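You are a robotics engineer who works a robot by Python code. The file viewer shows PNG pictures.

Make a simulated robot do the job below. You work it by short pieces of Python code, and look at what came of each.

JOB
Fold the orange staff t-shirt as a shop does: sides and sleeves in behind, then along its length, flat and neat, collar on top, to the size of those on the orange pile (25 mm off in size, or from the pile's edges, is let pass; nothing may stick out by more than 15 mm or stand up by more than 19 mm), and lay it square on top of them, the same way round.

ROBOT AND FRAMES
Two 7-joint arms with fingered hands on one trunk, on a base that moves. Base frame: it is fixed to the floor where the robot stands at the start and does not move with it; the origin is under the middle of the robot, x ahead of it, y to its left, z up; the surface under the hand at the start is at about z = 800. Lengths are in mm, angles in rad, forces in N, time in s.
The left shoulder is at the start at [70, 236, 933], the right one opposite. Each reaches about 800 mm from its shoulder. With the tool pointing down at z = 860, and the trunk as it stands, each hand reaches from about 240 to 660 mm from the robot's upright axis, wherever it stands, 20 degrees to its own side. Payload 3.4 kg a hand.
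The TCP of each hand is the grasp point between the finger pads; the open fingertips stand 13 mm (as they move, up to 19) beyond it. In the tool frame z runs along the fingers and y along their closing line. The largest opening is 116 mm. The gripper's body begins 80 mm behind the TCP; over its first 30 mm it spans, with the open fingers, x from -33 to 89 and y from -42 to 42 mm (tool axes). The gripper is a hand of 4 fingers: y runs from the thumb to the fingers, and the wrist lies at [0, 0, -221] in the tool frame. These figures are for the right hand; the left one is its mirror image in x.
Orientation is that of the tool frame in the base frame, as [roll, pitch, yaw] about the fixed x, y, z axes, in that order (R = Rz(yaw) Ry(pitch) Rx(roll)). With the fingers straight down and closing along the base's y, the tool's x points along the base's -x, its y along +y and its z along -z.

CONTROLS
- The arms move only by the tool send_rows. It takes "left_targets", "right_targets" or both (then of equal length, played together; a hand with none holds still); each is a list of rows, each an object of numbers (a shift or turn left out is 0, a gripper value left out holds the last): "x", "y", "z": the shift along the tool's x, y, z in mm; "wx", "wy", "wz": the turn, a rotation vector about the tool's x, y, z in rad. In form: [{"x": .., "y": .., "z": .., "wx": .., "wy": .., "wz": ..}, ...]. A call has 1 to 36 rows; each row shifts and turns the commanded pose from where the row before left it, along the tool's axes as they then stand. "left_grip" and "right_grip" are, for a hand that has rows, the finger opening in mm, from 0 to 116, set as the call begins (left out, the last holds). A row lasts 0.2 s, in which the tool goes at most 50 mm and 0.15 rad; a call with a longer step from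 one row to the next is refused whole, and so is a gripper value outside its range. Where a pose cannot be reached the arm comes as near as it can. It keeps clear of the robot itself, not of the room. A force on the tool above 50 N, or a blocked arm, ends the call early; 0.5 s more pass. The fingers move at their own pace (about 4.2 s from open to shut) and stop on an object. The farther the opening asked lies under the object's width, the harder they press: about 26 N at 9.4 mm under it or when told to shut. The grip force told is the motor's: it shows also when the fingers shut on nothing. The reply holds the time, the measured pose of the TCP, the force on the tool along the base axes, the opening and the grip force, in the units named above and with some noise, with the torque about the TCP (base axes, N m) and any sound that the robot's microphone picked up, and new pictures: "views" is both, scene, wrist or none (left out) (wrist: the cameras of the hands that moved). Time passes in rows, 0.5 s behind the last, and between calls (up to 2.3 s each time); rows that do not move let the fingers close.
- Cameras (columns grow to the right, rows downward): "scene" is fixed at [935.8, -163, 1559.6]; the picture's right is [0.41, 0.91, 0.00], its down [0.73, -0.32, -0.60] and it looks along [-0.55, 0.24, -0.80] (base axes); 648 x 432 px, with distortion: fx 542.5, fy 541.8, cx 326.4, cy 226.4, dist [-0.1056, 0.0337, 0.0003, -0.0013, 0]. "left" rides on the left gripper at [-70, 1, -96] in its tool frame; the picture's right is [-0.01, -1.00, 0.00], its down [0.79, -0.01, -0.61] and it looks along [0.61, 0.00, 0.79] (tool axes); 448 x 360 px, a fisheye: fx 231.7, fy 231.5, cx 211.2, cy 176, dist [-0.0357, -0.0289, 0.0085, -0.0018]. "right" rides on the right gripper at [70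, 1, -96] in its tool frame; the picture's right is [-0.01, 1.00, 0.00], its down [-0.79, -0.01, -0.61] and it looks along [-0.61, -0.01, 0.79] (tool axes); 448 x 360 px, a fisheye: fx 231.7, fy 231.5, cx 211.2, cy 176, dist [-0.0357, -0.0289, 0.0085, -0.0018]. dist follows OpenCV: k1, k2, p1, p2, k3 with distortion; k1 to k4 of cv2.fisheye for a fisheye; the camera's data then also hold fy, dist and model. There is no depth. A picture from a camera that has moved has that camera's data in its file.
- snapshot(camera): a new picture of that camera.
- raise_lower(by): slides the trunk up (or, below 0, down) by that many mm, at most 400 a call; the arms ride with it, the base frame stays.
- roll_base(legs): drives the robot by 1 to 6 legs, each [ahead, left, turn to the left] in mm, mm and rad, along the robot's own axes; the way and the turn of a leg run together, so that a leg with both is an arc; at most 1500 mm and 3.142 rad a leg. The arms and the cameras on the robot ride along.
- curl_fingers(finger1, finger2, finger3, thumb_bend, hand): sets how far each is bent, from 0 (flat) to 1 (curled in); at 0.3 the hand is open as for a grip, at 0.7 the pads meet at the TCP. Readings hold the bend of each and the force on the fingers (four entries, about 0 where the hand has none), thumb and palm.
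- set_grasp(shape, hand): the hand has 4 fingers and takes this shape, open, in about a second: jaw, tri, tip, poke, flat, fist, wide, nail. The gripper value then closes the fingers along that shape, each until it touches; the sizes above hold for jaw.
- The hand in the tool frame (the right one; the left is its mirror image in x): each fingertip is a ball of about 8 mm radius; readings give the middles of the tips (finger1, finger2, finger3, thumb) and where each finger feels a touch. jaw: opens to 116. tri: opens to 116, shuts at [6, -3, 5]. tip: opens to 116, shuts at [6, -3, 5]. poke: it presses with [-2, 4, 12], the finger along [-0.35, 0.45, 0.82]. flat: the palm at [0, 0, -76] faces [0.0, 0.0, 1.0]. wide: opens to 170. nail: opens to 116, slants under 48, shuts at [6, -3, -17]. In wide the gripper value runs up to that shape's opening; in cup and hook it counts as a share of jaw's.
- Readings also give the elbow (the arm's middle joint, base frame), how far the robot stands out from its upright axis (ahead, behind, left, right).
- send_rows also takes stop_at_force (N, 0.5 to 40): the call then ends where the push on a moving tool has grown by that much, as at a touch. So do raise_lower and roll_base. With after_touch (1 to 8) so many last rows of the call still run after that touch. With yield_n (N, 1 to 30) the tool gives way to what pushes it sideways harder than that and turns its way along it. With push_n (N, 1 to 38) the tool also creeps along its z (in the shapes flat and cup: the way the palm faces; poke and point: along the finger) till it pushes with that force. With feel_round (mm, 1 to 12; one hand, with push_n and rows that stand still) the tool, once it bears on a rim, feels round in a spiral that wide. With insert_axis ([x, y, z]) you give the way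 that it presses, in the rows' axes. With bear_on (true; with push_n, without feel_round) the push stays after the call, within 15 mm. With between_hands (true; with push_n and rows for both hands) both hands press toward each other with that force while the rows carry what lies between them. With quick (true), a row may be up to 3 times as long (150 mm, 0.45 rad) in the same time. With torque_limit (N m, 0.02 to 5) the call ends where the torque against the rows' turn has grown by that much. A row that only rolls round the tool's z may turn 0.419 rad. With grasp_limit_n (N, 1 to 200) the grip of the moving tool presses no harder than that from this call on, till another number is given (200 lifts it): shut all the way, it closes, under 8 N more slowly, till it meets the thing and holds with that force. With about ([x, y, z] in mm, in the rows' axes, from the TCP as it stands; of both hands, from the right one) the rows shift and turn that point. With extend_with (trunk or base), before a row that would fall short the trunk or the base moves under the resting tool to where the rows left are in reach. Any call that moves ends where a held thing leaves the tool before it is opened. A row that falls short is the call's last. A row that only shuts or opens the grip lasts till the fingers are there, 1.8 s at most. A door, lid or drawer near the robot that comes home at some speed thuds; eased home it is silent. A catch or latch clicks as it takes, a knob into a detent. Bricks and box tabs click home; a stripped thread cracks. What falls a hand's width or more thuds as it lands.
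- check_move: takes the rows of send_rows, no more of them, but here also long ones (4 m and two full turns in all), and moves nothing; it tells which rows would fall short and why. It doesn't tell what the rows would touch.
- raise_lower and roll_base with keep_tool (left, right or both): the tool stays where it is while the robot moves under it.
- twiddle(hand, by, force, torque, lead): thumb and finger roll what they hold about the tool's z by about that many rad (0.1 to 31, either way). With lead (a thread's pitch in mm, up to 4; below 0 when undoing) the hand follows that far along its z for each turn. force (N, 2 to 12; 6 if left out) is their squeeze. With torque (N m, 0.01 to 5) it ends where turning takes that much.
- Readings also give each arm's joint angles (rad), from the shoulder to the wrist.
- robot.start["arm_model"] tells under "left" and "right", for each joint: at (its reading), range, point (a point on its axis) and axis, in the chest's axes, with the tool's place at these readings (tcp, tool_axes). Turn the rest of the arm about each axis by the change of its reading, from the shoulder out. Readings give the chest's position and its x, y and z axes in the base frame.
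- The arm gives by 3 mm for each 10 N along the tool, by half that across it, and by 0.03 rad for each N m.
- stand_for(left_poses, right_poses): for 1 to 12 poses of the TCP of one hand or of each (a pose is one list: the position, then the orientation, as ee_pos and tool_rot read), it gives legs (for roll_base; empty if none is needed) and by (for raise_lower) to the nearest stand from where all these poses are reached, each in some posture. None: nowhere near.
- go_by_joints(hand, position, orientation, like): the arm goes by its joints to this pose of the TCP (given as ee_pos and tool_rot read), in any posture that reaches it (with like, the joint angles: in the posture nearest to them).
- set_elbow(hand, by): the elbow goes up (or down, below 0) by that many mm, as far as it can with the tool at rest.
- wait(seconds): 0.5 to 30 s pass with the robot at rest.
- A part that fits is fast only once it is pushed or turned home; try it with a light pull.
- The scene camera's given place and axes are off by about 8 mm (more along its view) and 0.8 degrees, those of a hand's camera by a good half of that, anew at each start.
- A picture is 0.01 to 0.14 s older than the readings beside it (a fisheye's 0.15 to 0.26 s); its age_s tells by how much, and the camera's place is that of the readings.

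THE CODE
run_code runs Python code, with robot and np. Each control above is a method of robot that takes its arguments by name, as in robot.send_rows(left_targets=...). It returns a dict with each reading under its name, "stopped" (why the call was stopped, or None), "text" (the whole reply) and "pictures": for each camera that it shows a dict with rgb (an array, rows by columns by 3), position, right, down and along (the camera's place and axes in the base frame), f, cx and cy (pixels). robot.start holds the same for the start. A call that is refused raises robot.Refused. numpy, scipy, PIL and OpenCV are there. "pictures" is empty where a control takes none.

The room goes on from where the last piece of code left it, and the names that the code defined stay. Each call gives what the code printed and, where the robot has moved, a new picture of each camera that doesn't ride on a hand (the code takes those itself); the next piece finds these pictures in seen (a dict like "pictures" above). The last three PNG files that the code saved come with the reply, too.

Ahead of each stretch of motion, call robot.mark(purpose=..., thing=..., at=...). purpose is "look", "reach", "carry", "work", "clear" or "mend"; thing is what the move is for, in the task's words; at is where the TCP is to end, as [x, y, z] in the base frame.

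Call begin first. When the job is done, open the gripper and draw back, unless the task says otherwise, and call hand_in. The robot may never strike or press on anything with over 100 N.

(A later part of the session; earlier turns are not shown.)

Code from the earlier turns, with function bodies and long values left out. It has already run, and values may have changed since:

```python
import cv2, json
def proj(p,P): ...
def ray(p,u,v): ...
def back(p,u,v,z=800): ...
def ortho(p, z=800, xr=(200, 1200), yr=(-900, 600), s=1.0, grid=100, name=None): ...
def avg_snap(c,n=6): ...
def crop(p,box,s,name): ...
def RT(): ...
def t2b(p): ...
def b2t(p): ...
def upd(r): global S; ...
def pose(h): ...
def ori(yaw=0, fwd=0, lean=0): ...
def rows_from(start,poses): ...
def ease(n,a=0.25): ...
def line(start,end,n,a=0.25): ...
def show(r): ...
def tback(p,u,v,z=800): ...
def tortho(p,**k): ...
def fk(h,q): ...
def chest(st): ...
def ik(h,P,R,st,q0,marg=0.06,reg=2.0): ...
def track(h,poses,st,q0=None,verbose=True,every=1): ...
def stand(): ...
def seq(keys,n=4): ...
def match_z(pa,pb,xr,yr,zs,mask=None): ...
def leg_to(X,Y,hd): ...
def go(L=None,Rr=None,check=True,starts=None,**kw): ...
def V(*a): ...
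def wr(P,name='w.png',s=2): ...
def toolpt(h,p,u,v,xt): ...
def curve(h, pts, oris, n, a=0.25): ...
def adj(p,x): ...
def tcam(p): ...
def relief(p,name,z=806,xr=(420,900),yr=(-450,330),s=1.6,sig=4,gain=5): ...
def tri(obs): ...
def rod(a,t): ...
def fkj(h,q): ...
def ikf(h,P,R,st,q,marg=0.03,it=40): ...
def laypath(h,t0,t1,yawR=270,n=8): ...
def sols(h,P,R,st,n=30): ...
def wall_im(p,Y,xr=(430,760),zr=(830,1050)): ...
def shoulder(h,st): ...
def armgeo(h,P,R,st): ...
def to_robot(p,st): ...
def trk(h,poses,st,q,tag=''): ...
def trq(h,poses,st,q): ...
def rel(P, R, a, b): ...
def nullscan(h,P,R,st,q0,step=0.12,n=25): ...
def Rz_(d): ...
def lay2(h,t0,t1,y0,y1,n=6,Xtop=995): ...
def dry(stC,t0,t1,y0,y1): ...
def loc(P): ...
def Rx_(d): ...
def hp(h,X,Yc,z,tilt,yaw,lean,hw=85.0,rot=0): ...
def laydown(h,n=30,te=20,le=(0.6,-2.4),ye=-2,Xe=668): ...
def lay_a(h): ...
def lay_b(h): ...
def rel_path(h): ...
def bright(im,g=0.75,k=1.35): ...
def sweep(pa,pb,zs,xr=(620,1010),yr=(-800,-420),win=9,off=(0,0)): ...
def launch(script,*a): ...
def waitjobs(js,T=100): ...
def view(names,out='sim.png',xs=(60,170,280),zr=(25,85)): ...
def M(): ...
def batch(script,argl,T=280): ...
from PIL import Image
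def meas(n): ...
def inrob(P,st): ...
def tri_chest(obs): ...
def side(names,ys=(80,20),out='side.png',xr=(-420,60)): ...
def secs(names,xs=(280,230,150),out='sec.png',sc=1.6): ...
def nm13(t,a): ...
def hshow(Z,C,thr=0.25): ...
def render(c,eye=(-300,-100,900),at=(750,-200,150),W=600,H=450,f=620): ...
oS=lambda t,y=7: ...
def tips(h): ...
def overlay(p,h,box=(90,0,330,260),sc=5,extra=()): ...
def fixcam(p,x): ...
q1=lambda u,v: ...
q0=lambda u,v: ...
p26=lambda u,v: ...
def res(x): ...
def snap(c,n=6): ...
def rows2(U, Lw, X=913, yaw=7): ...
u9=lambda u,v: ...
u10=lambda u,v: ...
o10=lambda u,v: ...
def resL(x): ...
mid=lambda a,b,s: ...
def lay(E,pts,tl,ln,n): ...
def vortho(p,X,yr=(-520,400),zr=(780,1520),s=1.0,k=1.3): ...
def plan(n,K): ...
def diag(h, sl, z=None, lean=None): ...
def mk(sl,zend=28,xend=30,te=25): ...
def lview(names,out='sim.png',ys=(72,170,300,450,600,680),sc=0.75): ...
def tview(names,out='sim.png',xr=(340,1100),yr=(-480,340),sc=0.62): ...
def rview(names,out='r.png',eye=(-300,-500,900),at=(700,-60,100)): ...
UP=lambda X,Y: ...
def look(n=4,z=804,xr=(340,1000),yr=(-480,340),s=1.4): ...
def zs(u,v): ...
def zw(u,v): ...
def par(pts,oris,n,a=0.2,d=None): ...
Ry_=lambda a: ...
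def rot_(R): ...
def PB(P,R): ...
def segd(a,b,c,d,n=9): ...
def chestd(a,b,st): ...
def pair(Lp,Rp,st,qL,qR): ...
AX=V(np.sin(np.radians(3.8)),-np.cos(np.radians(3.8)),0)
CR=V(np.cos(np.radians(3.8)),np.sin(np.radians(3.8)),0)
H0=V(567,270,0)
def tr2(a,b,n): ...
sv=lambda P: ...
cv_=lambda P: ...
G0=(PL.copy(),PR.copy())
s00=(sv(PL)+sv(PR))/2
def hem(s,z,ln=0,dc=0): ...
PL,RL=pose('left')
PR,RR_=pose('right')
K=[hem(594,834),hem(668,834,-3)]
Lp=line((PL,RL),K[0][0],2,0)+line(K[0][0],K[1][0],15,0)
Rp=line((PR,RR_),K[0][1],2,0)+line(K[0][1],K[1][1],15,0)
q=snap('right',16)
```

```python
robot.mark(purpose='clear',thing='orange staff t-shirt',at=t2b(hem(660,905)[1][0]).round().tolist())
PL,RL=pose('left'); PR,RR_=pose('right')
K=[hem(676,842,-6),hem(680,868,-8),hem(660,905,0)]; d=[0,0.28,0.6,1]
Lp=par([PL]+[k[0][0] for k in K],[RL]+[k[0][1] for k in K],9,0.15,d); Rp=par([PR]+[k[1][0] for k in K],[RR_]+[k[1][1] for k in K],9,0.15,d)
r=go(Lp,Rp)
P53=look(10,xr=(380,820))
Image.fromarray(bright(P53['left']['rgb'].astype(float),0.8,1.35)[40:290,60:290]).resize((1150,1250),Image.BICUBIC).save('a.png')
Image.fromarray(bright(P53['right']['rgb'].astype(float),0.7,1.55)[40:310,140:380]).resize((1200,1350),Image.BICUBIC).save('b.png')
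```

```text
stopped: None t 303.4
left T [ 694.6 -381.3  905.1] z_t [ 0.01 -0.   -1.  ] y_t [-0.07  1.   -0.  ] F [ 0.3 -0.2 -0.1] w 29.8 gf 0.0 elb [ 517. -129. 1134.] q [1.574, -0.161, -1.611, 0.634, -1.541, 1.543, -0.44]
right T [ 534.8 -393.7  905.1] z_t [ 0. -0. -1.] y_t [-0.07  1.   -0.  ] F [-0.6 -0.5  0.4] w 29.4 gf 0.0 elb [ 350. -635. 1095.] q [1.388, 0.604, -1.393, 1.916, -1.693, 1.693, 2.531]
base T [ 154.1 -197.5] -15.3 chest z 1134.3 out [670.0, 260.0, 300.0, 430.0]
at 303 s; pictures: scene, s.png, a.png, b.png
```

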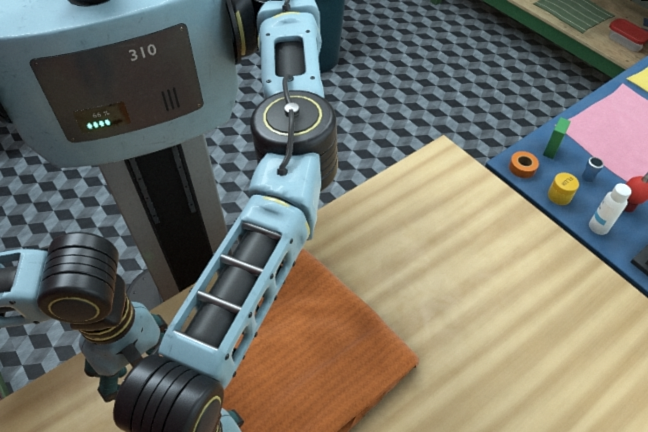

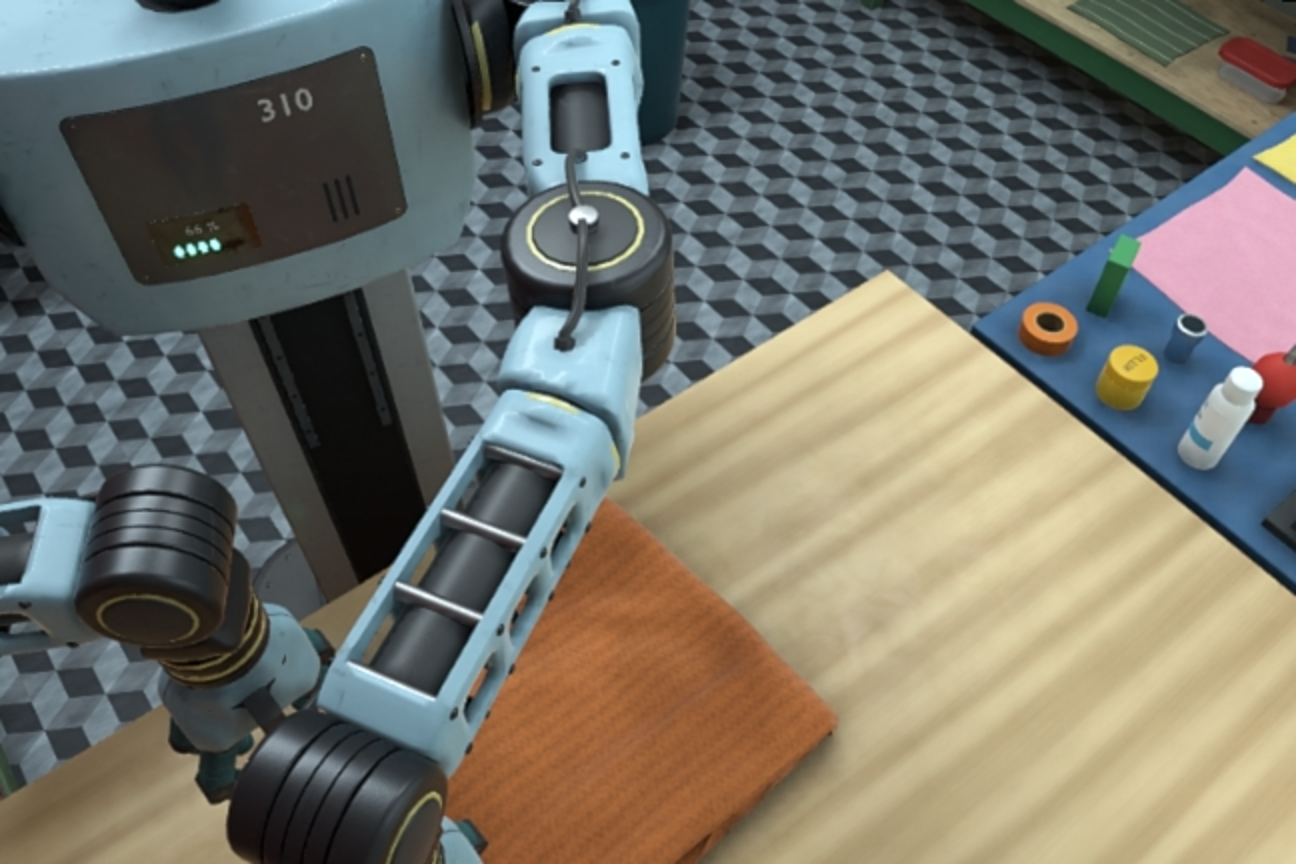

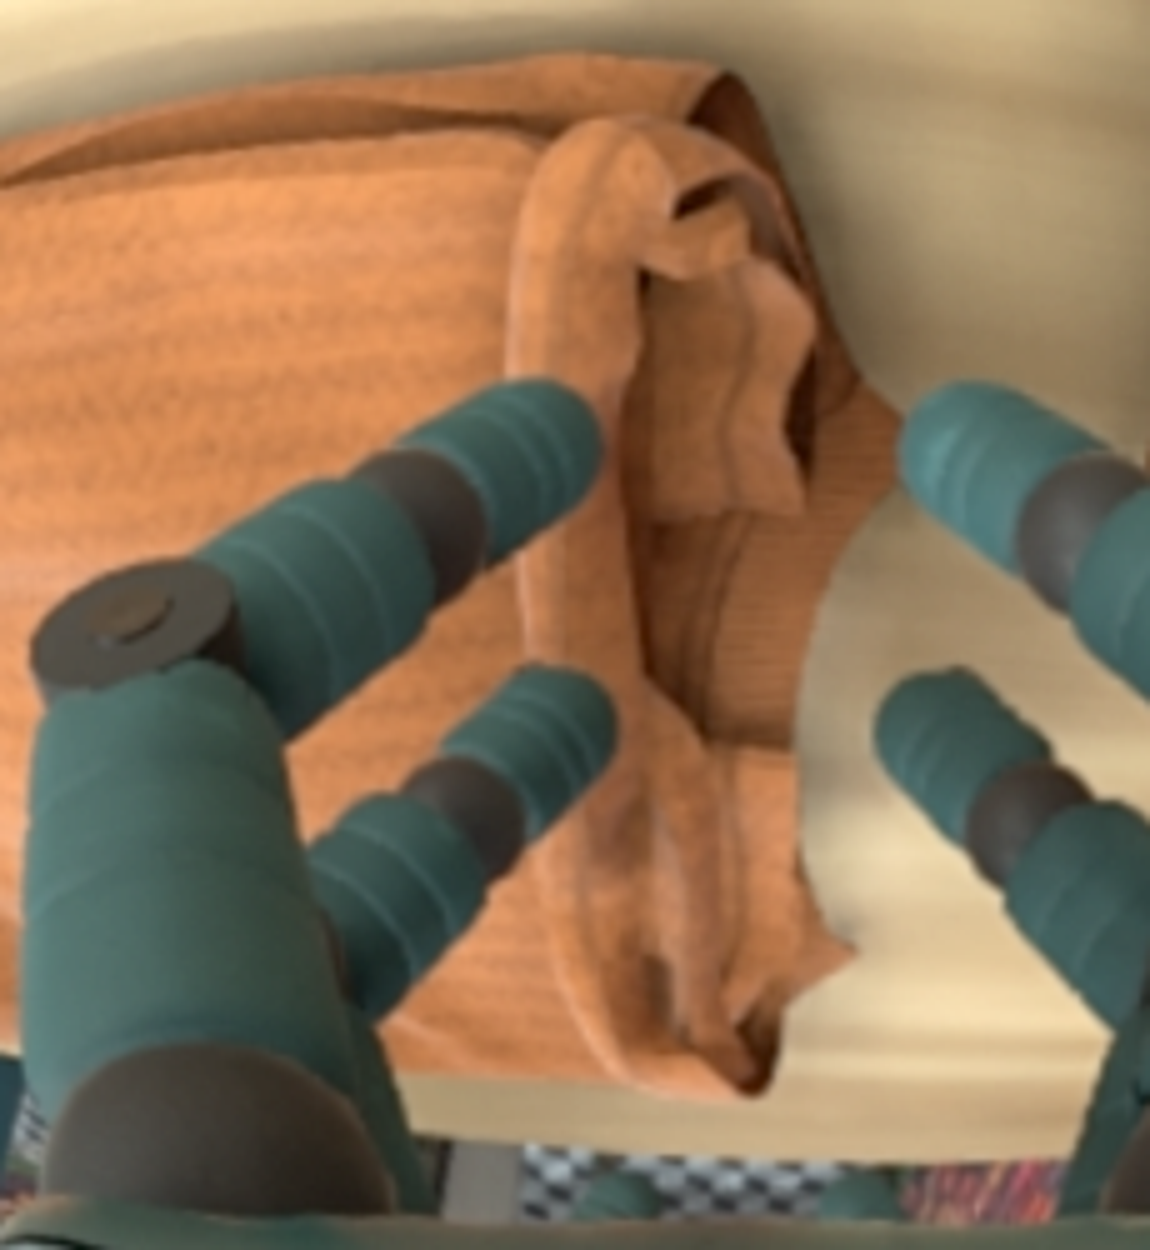

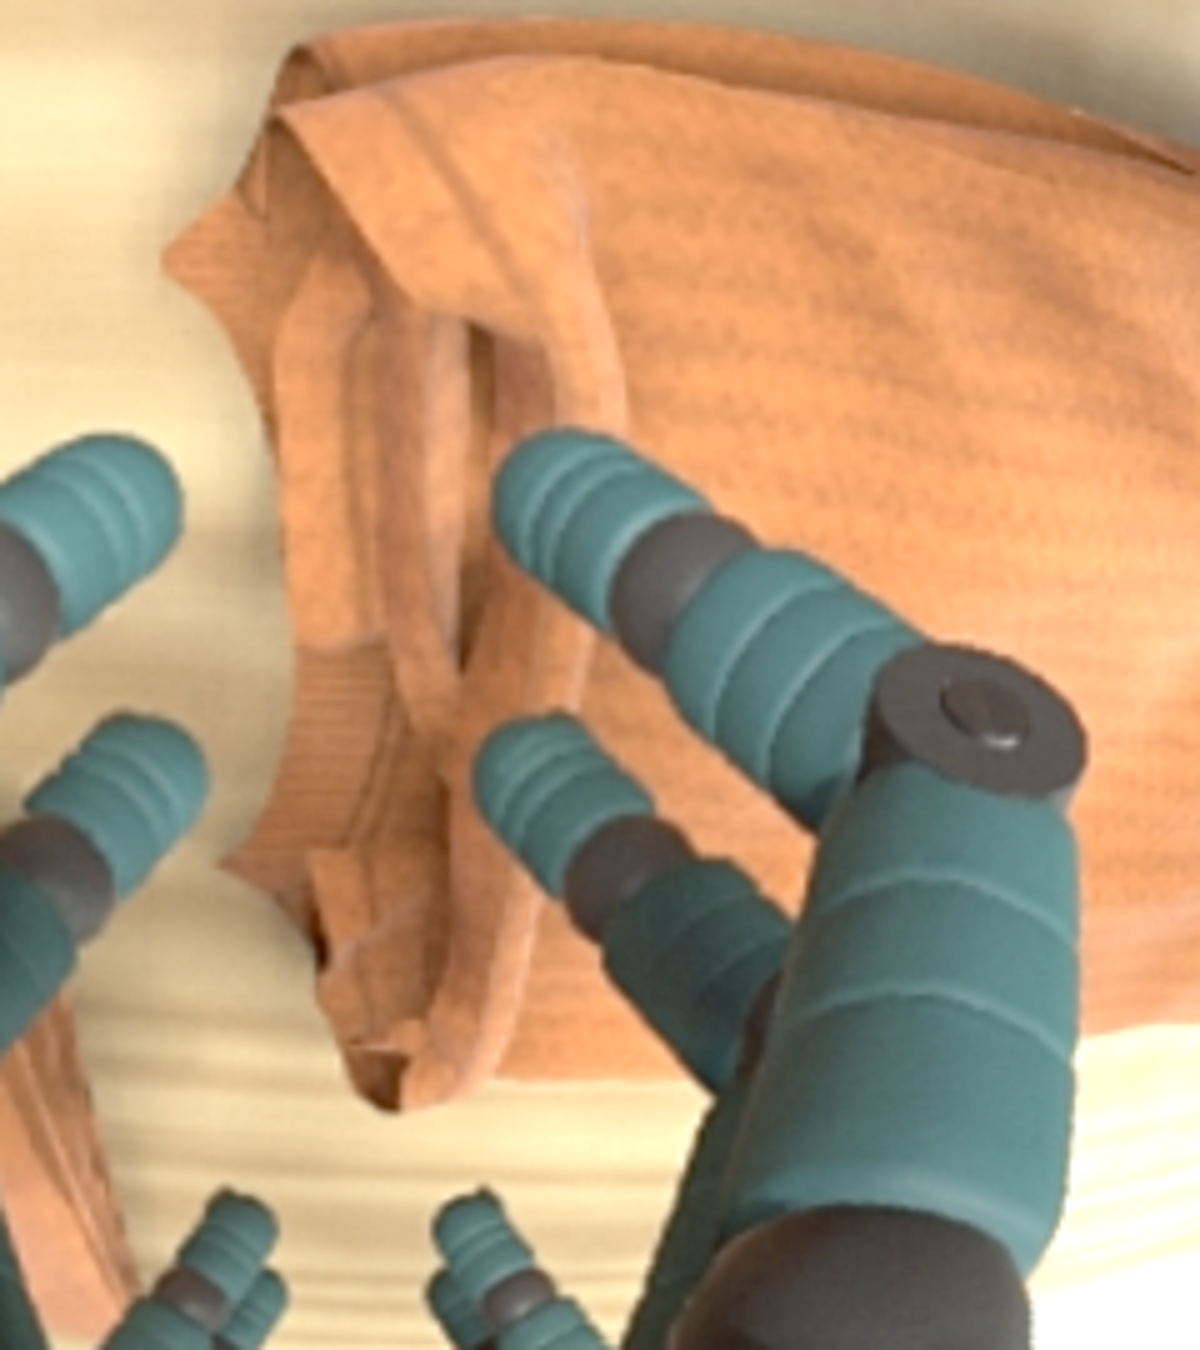

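```python
import inspect
print(pose('left')[0],pose('right')[0],stand())
pics=look(6,808,(400,800),(-480,-20),2)
```

```text
[ 694.58538158 -381.28309391  905.1       ] [ 534.82203082 -393.72985072  905.1       ] (np.float64(154.07132225616954), np.float64(-197.50050039996242), np.float64(-15.319943841984044), 1134.3)
at 303 s; pictures: w.png, s.png, a.png
```

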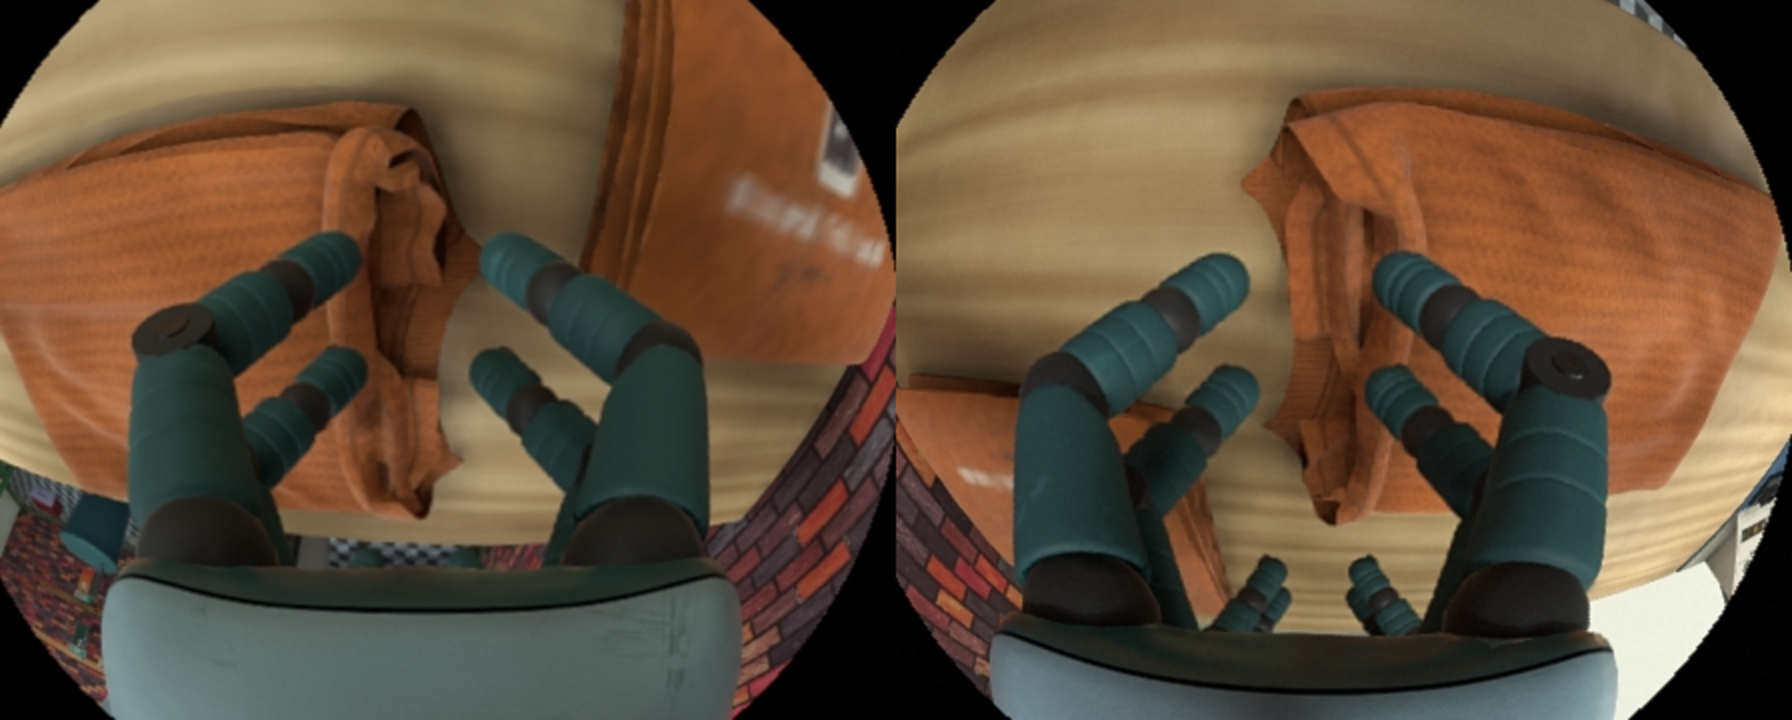

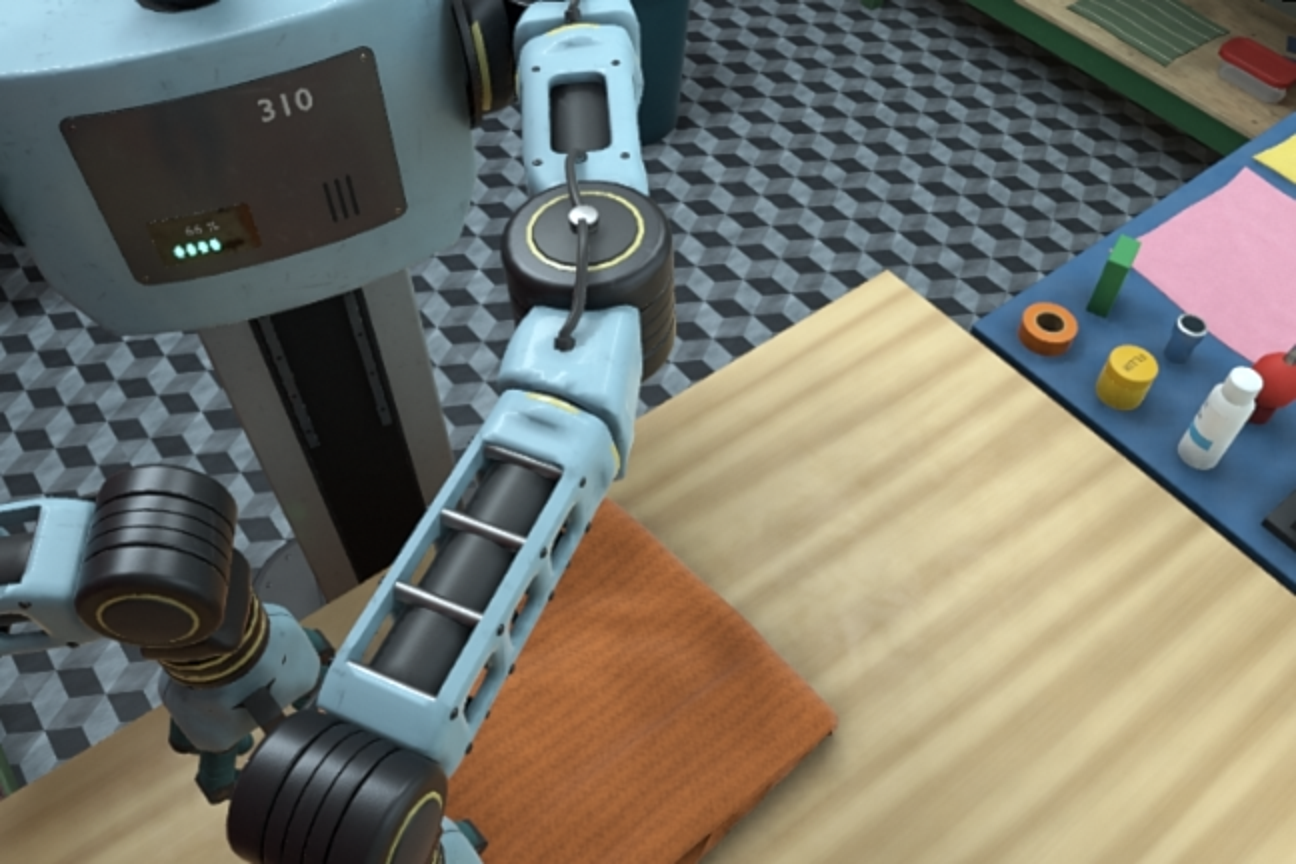

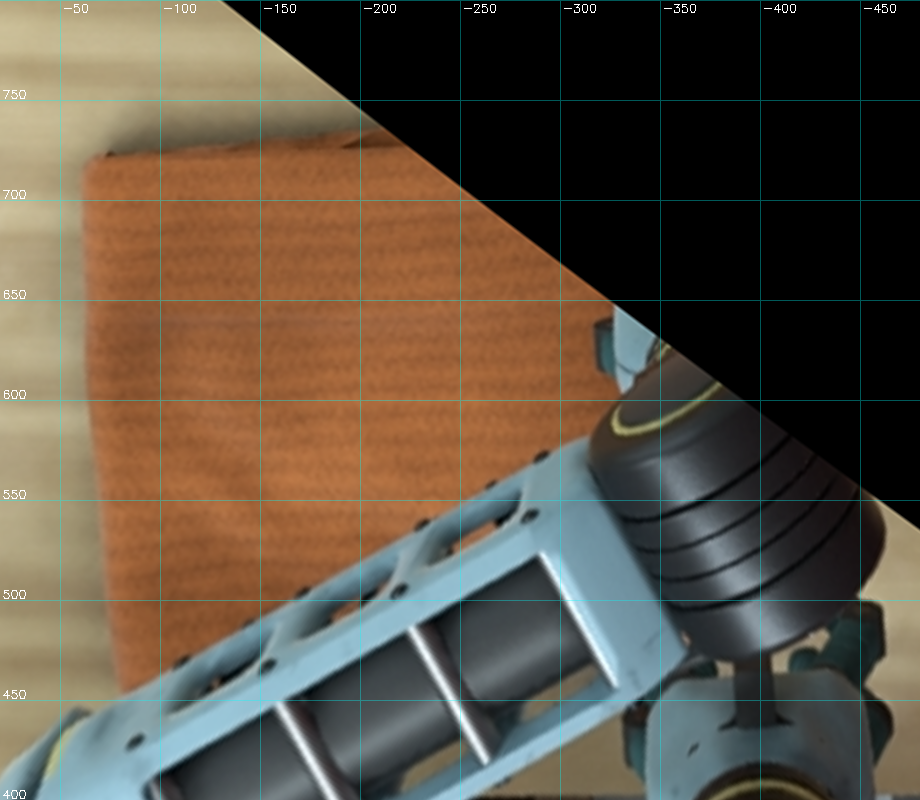

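```python
P2={c:snap(c,16) for c in ['left','right']}
for v in P2.values(): v['rgb']=v['rgb'].astype(np.float32)
def crop(p,box,sc):
    im=bright(p['rgb'].astype(float))[box[1]:box[3],box[0]:box[2]]
    return cv2.resize(im,None,fx=sc,fy=sc,interpolation=cv2.INTER_CUBIC)
a=crop(P2['left'],(130,35,270,275),5); b=crop(P2['right'],(150,35,290,275),5)
Image.fromarray(np.hstack([a,b]).astype(np.uint8)).save('z.png')
for c in P2: P2[c]['rgb']=P2[c]['rgb'].astype(np.uint8)
tortho(P2['left'],z=818,xr=(440,780),yr=(-450,-270),s=3,grid=20,name='l.png')
tortho(P2['right'],z=818,xr=(440,780),yr=(-450,-270),s=3,grid=20,name='r.png')
print(G0,s00)
```

```text
(array([655.24883793, 216.49334954, 819.7       ]), array([495.14650825, 205.66680669, 818.9       ])) 59.33367634300157
at 303 s; pictures: z.png, l.png, r.png
```

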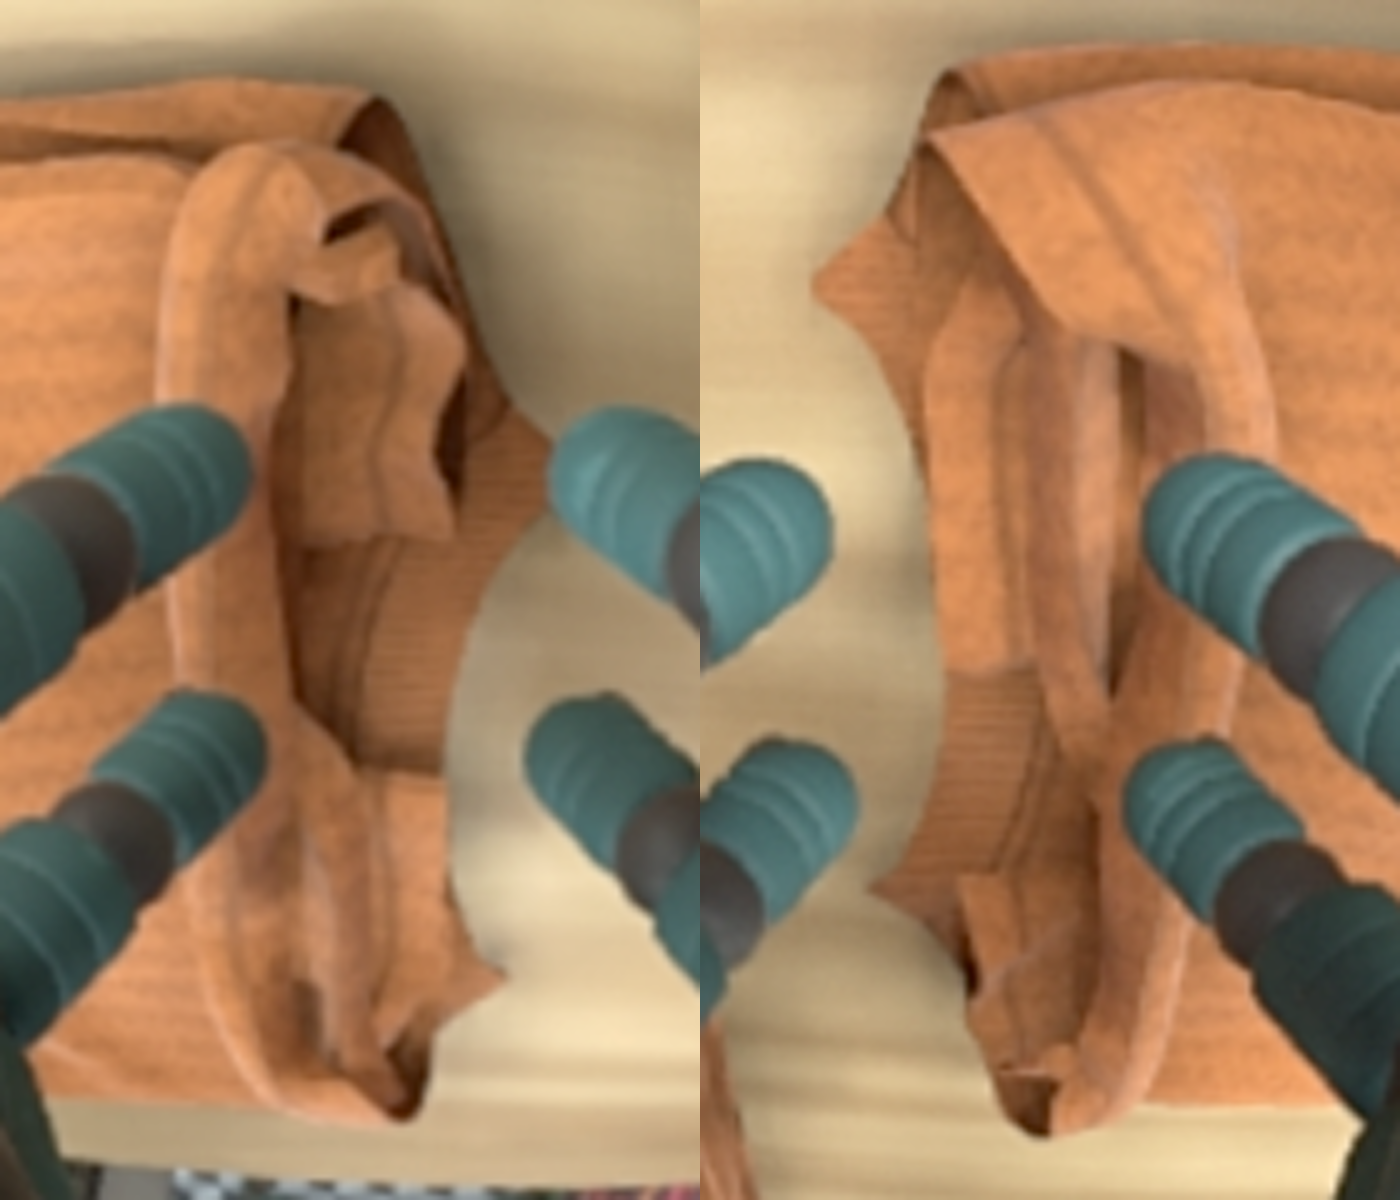

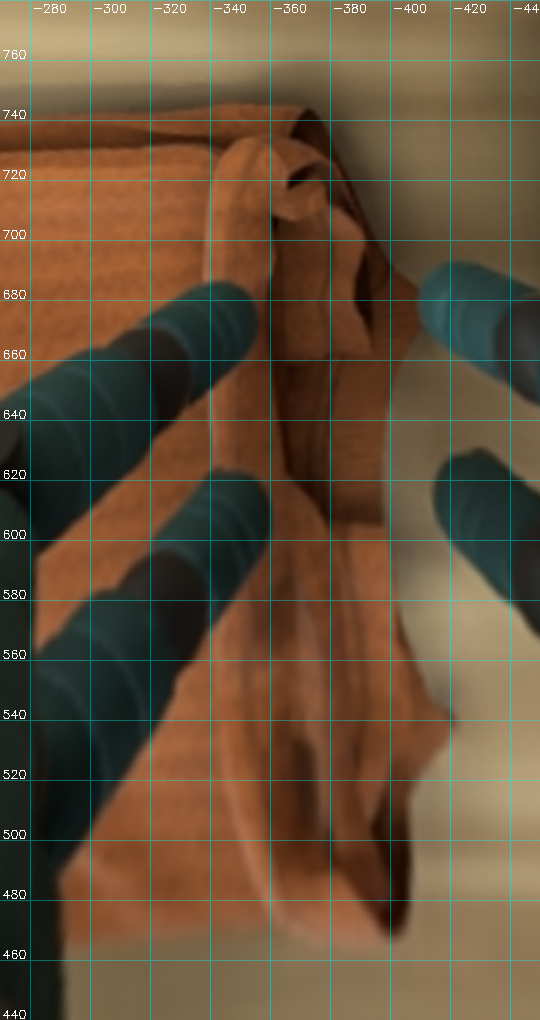

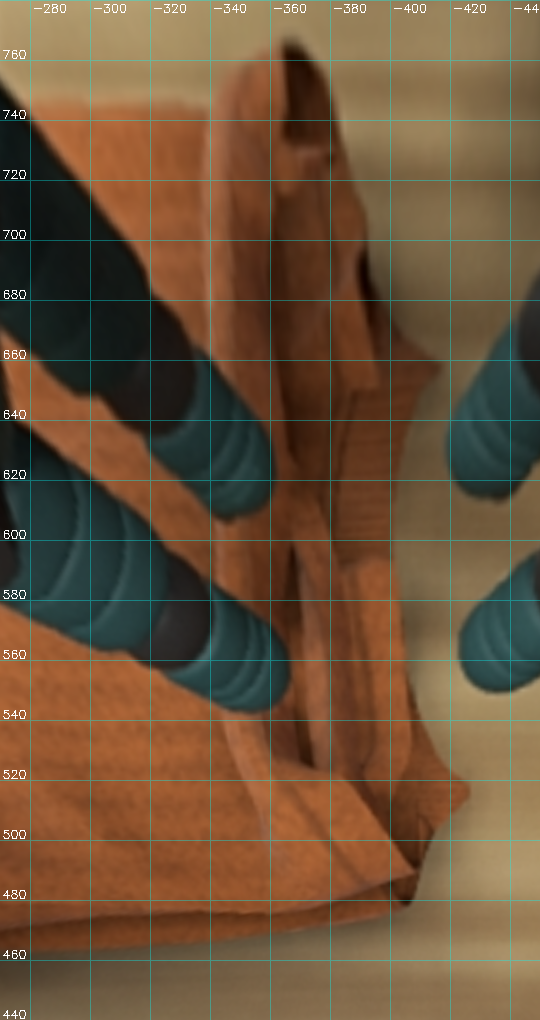

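```python
ks=list(globals().keys()); print(ks[-60:])
for nm in ['L','Rr','LL','RR','pl','pr']:
    if nm in globals():
        v=globals()[nm]
        try: print(nm,[(round(sv(p[0])),round(p[0][2],1)) for p in v])
        except Exception as e: print(nm,type(v))
print(tips('left'),tips('right'))
print([ (round(sv(t),1),round(cv_(t),1)) for t in tips('left')],[ (round(sv(t),1),round(cv_(t),1)) for t in tips('right')])
```

```text
['P39', 'P40', 'par', 'P41', 'P42', 'OL', 'OR_', 'P43', 'ZL', 'ZR', 'P44', 'PS44', 'Ry_', 'cL', 'cR', 'L1', 'R1', 'P45', 'P46', 'rot_', 'PB', 'name', 'lx', 'rx', 'yl', 'yr_', 'dx', 'segd', 'chestd', 'AX', 'CR', 'H0', 'hem', 'qL0', 'qR0', 'tr2', 'cur', 'dY', 'o3', 'o4', 'hh', 'HV', 'h0', 'X1', 'Y1', 'phi', 'D', 'P47', 'O', 'P48', 'sv', 'cv_', 'G0', 's00', 'RIDE', 'P49', 'P50', 'P51', 'P52', 'P53']
L [(789, np.float64(865.7)), (787, np.float64(879.5)), (781, np.float64(901.4)), (771, np.float64(928.5)), (753, np.float64(955.5)), (727, np.float64(980.1)), (697, np.float64(1002.9)), (666, np.float64(1024.1)), (637, np.float64(1044.3)), (609, np.float64(1063.6)), (579, np.float64(1081.9)), (549, np.float64(1099.2)), (522, np.float64(1113.3)), (503, np.float64(1122.8)), (491, np.float64(1128.2)), (487, np.float64(1130.0))]
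Rr [(839, np.float64(1035.6)), (841, np.float64(1038.6)), (843, np.float64(1043.5)), (847, np.float64(1050.5)), (851, np.float64(1058.4)), (856, np.float64(1066.4)), (860, np.float64(1074.4)), (864, np.float64(1082.3)), (869, np.float64(1090.2)), (873, np.float64(1098.2)), (878, np.float64(1106.2)), (882, np.float64(1114.1)), (886, np.float64(1121.1)), (888, np.float64(1126.0)), (890, np.float64(1129.0)), (891, np.float64(1130.0))]
pl <class 'dict'>
pr <class 'dict'>
[[ 712.25935302 -357.09242907  899.66010403]
 [ 673.33832352 -359.62793067  900.16477668]
 [ 678.50281561 -405.97992908  900.14849471]
 [ 715.26885067 -402.79272495  900.43203699]] [[ 514.05055174 -372.176793    899.5177639 ]
 [ 551.75449881 -369.47635312  899.51704538]
 [ 555.42950031 -415.83232353  900.28409954]
 [ 518.52396681 -418.48234408  899.58482258]]
[(635.3, 103.4), (635.3, 64.4), (681.9, 66.5), (681.1, 103.4)] [(637.3, -95.4), (637.1, -57.6), (683.6, -57.0), (683.8, -94.0)]
at 303 s; pictures: none, as the robot has not moved
```

```python
def sp(s,c,z): return V(*(H0[:2]+AX[:2]*s+CR[:2]*c),z)
print(sv(sp(570,88,0)),cv_(sp(570,88,0)),cv_(pose('left')[0]),cv_(pose('right')[0]))
O38=Rz_(3.8)@ori(0)
cl,cr=91,-64
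robot.mark(purpose='reach',thing='orange staff t-shirt',at=t2b(sp(568,cl,832)).tolist())
Lq=curve('left',[pose('left')[0],sp(600,cl,888),sp(572,cl,862),sp(568,cl,843)],[pose('left')[1],O38,O38,O38],7)
Rq=curve('right',[pose('right')[0],sp(600,cr,888),sp(572,cr,862),sp(568,cr,843)],[pose('right')[1],O38,O38,O38],7)
r=go(Lq,Rq)
rows=[{'z':1.5}]*14
r=upd(robot.send_rows(left_targets=rows,right_targets=rows,stop_at_force=3,views='none')); show(r)
P54={c:snap(c,8) for c in ['left','right']}
for v in P54.values(): v['rgb']=v['rgb'].astype(np.uint8)
wr(P54,'w.png',2)
```

```text
570.0000000000001 88.00000000000003 84.14181017293872 -76.09519091214165
stopped: None t 306.0
left T [ 695.5 -290.9  843.1] z_t [-0.01 -0.   -1.  ] y_t [-0.07  1.   -0.  ] F [ 0.  -0.3 -0.2] w 29.8 gf 0.0 elb [ 551.  -23. 1109.] q [1.485, 0.244, -1.663, 1.148, -1.595, 1.433, -0.326]
right T [ 541.2 -299.7  843.3] z_t [ 0.  0. -1.] y_t [-0.07  1.    0.  ] F [-0.3 -0.9  0.3] w 29.4 gf 0.1 elb [ 392. -567. 1065.] q [1.302, 0.311, -1.504, 1.752, -1.829, 1.595, 2.669]
base T [ 154.1 -197.5] -15.3 chest z 1134.3 out [640.0, 260.0, 340.0, 340.0]
stopped: stopped in row 14 (left hand): the force on the tool changed by as much as was asked; the commanded pose now lies on the row's line, as far along as the tool got t 309.5
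left T [ 695.5 -290.9  825.9] z_t [-0.01 -0.   -1.  ] y_t [-0.07  1.   -0.  ] F [1.1 0.  2.4] w 30.4 gf 0.1 elb [ 551.  -25. 1100.] q [1.457, 0.234, -1.676, 1.127, -1.611, 1.403, -0.335]
right T [ 541.5 -299.7  825.4] z_t [ 0.  0. -1.] y_t [-0.07  1.    0.  ] F [-1.  -0.3  1.6] w 31.3 gf 0.0 elb [ 390. -566. 1057.] q [1.274, 0.307, -1.529, 1.733, -1.861, 1.564, 2.658]
base T [ 154.1 -197.5] -15.3 chest z 1134.3 out [640.0, 260.0, 340.0, 340.0]
at 310 s; pictures: scene, w.png
```

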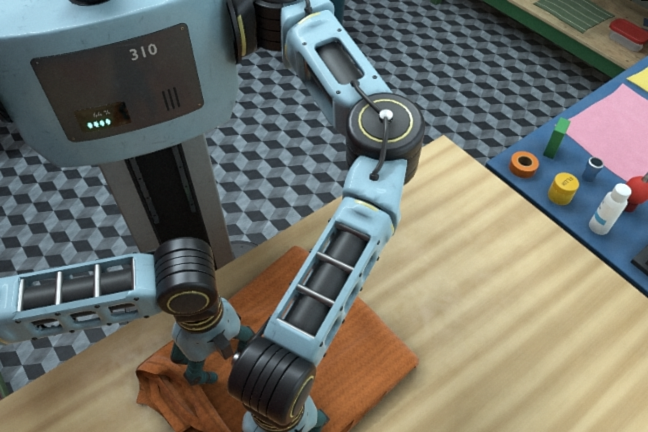

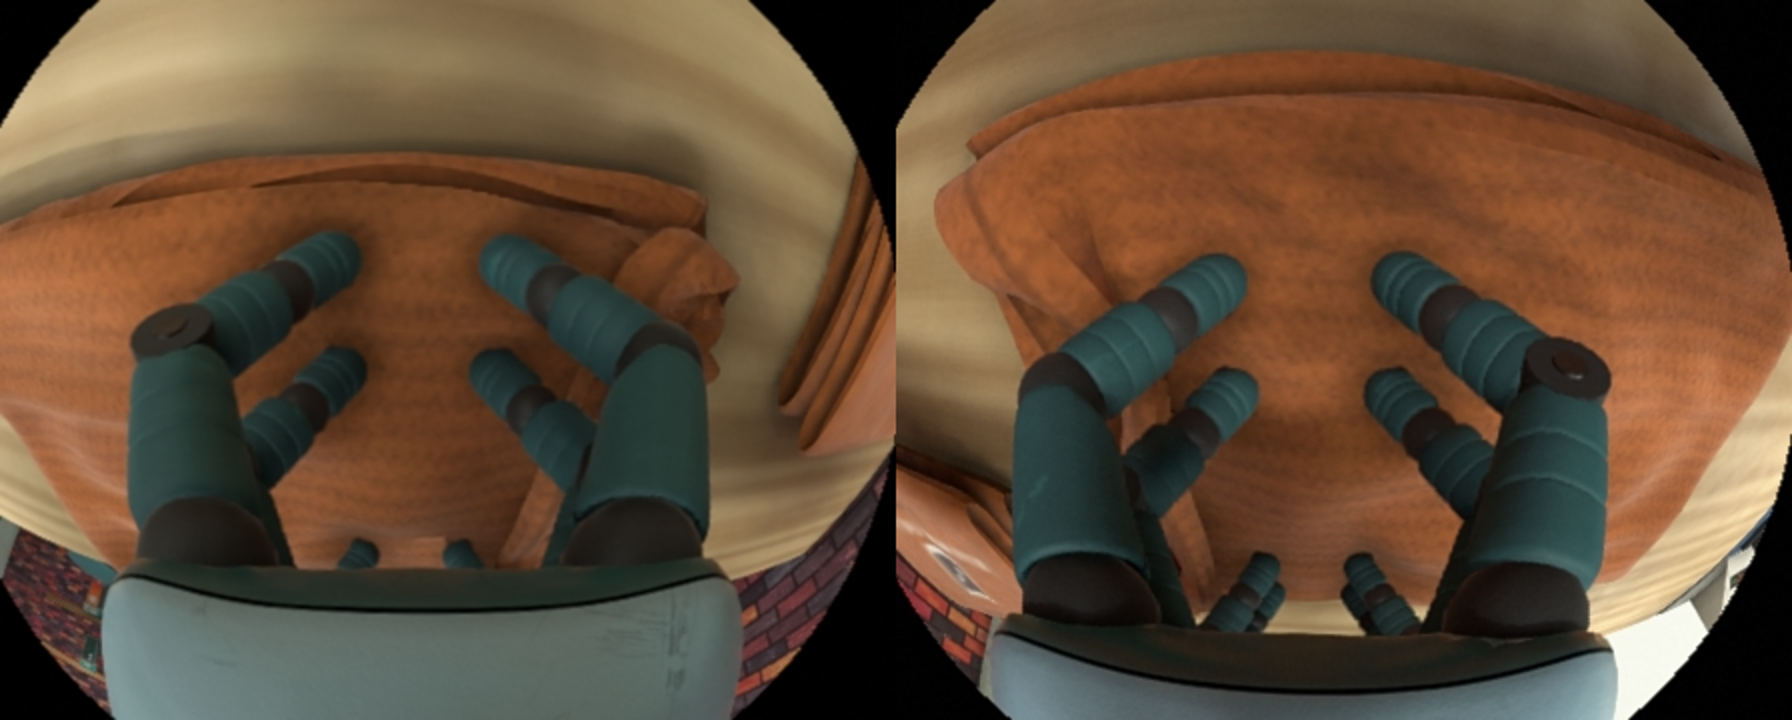

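```python
P54={c:snap(c,16) for c in ['left','right']}
a=crop(P54['left'],(230,80,400,300),5); b=crop(P54['right'],(10,50,180,270),5)
Image.fromarray(np.hstack([a,b]).astype(np.uint8)).save('z.png')
for v in P54.values(): v['rgb']=v['rgb'].astype(np.uint8)
tortho(P54['left'],z=822,xr=(440,780),yr=(-450,-270),s=3,grid=20,name='l.png')
tortho(P54['right'],z=822,xr=(440,780),yr=(-450,-270),s=3,grid=20,name='r.png')
```

```text
at 310 s; pictures: z.png, l.png, r.png
```

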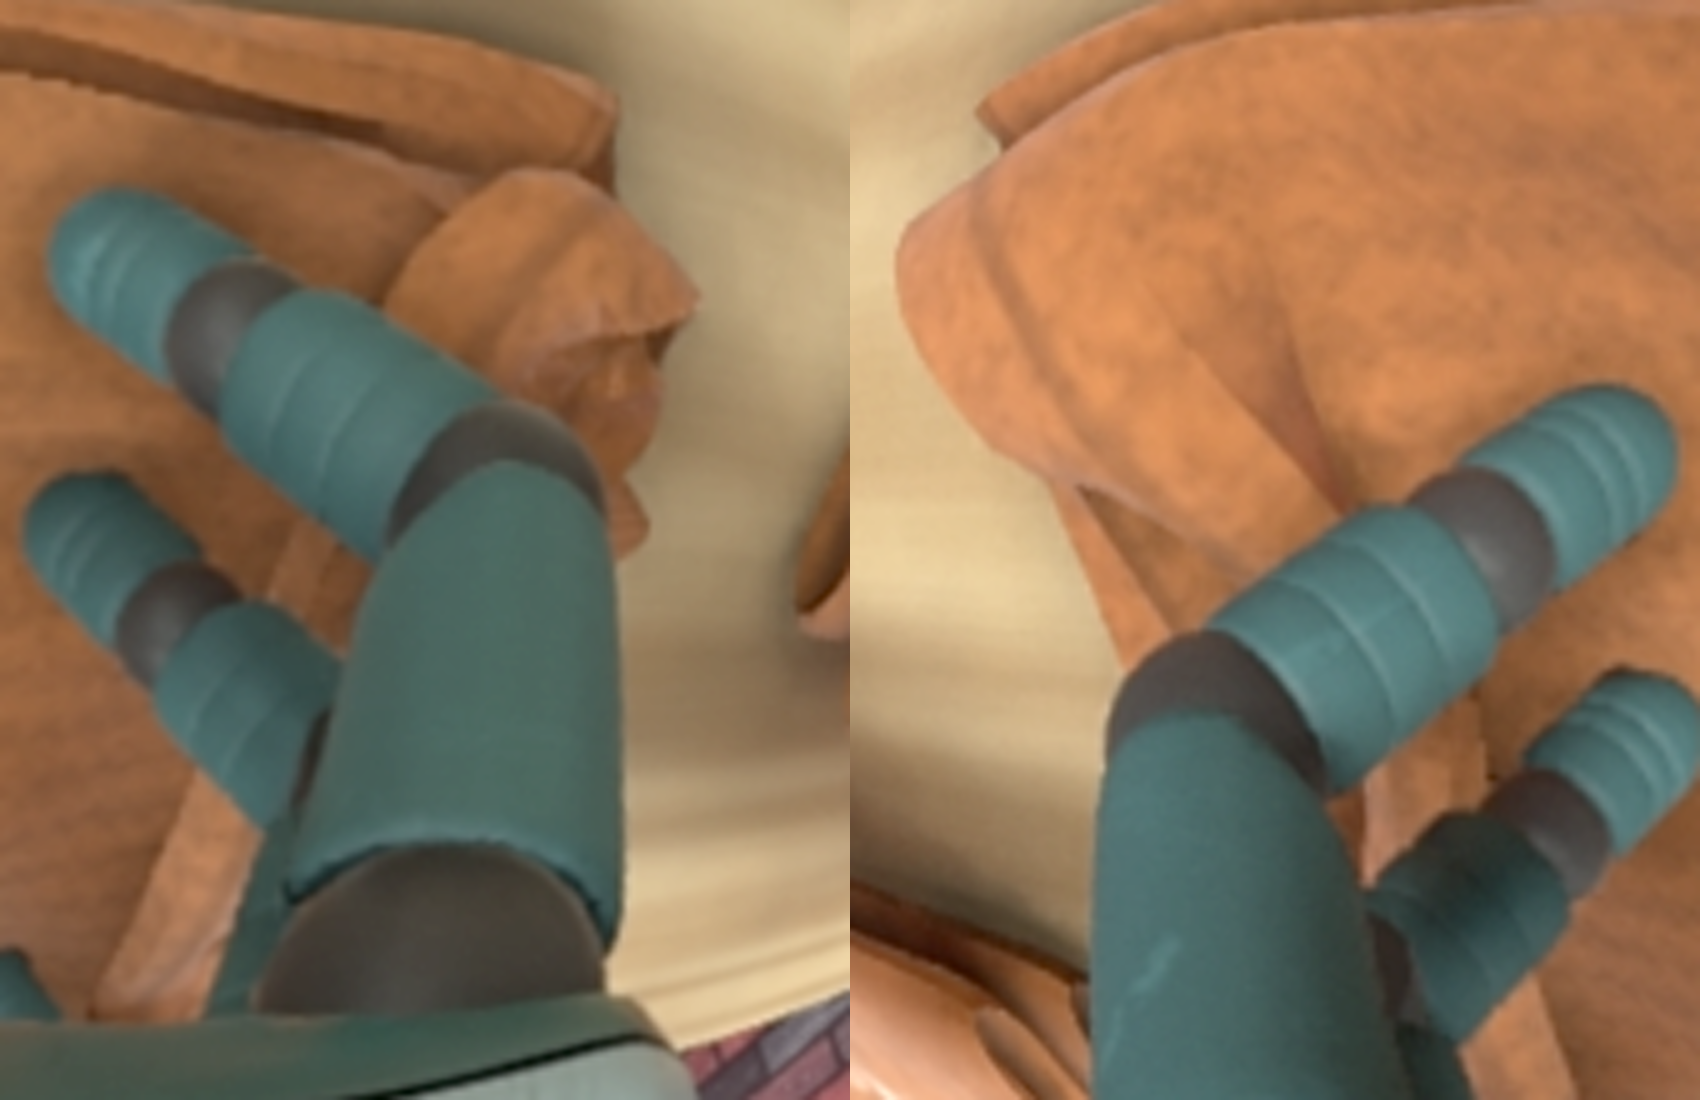

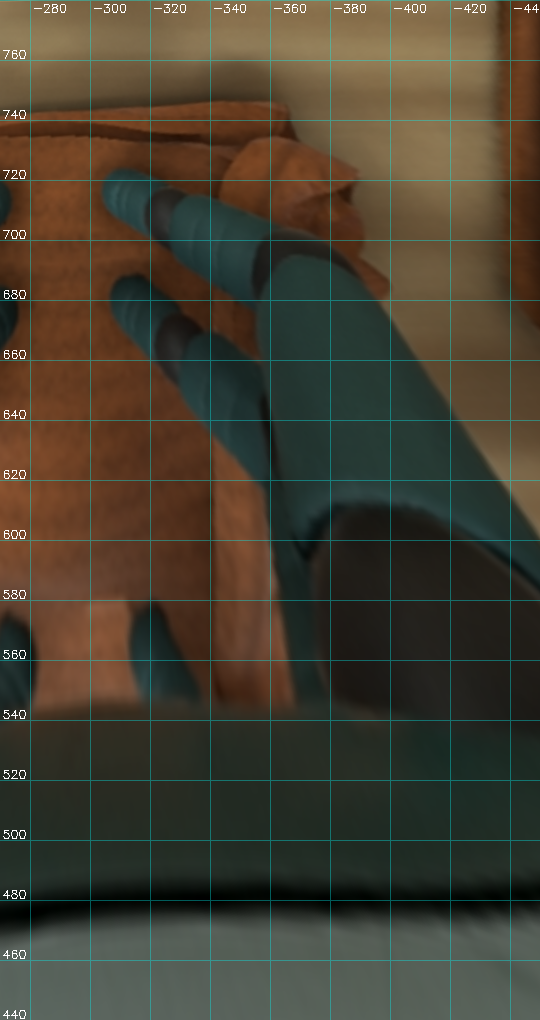

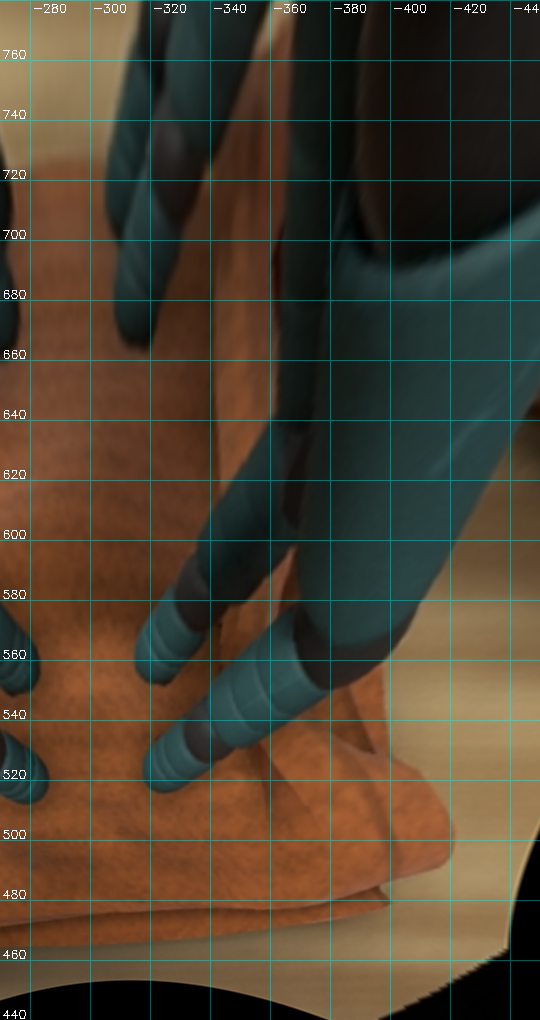

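```python
def T_(o): 
    X,e=tri(o); print(X.round(1),e,'s',round(sv(X),1),'c',round(cv_(X),1))
def a_(x,y,box,sc,ox=0): return (box[0]+(x-ox)/sc-0.5,box[1]+y/sc-0.5)
# near hem corner
T_([(P2['right'],*a_(922,140,(150,35),5,700)),(P54['right'],*a_(903,232,(10,50),5,850))])
# near stitch at crease
T_([(P2['right'],*a_(1032,108,(150,35),5,700)),(P54['right'],*a_(972,180,(10,50),5,850))])
# near shoulder corner
T_([(P2['right'],*a_(945,68,(150,35),5,700)),(P54['right'],*a_(977,108,(10,50),5,850))])
# far shoulder corner
T_([(P2['left'],*a_(378,95,(130,35),5)),(P54['left'],*a_(618,100,(230,80),5))])
# far hem corner
T_([(P2['left'],*a_(378,197,(130,35),5)),(P54['left'],*a_(697,295,(230,80),5))])
T_([(P2['left'],*a_(260,143,(130,35),5)),(P54['left'],*a_(520,170,(230,80),5))])
```

```text
[ 489.  -408.2  830.3] [0.7, 0.7] s 671.5 c -122.7
[ 483.7 -392.3  832.1] [1.6, 1.6] s 655.3 c -127.0
[ 478.9 -406.3  815.2] [0.7, 0.7] s 669.0 c -132.8
[ 743.2 -372.5  812.7] [0.3, 0.3] s 652.8 c 133.2
[ 729.6 -374.1  836.8] [0.4, 0.4] s 653.5 c 119.6
[ 734.5 -354.5  822.6] [0.7, 0.7] s 634.2 c 125.7
at 310 s; pictures: none, as the robot has not moved
```

```python
robot.mark(purpose='work',thing='orange staff t-shirt',at=t2b(sp(640,cl,830)).tolist())
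def stroke(h,c,s0,s1,z,n):
    p0=pose(h)[0]
    return [(sp(s0,c,z-0.5),O38)]+line((sp(s0,c,z),O38),(sp(s1,c,z),O38),n,0.15)
r=go(stroke('left',cl,568.5,640,830.3,9),stroke('right',cr,568.5,640,830,9))
P55={c:snap(c,12) for c in ['left','right']}
for v in P55.values(): v['rgb']=v['rgb'].astype(np.uint8)
wr(P55,'w.png',2)
```

```text
stopped: None t 313.0
left T [ 699.6 -362.8  829.8] z_t [ 0.  0. -1.] y_t [-0.06  1.    0.  ] F [-0.3  0.1  0.4] w 30.1 gf 0.1 elb [ 521. -116. 1098.] q [1.443, -0.113, -1.66, 0.66, -1.595, 1.422, -0.464]
right T [ 544.7 -372.9  830. ] z_t [-0. -0. -1.] y_t [-0.07  1.   -0.  ] F [-0.5  0.3  0.2] w 30.4 gf 0.0 elb [ 360. -615. 1065.] q [1.283, 0.518, -1.504, 1.812, -1.833, 1.56, 2.525]
base T [ 154.1 -197.5] -15.3 chest z 1134.3 out [670.0, 260.0, 290.0, 400.0]
at 314 s; pictures: scene, w.png
```

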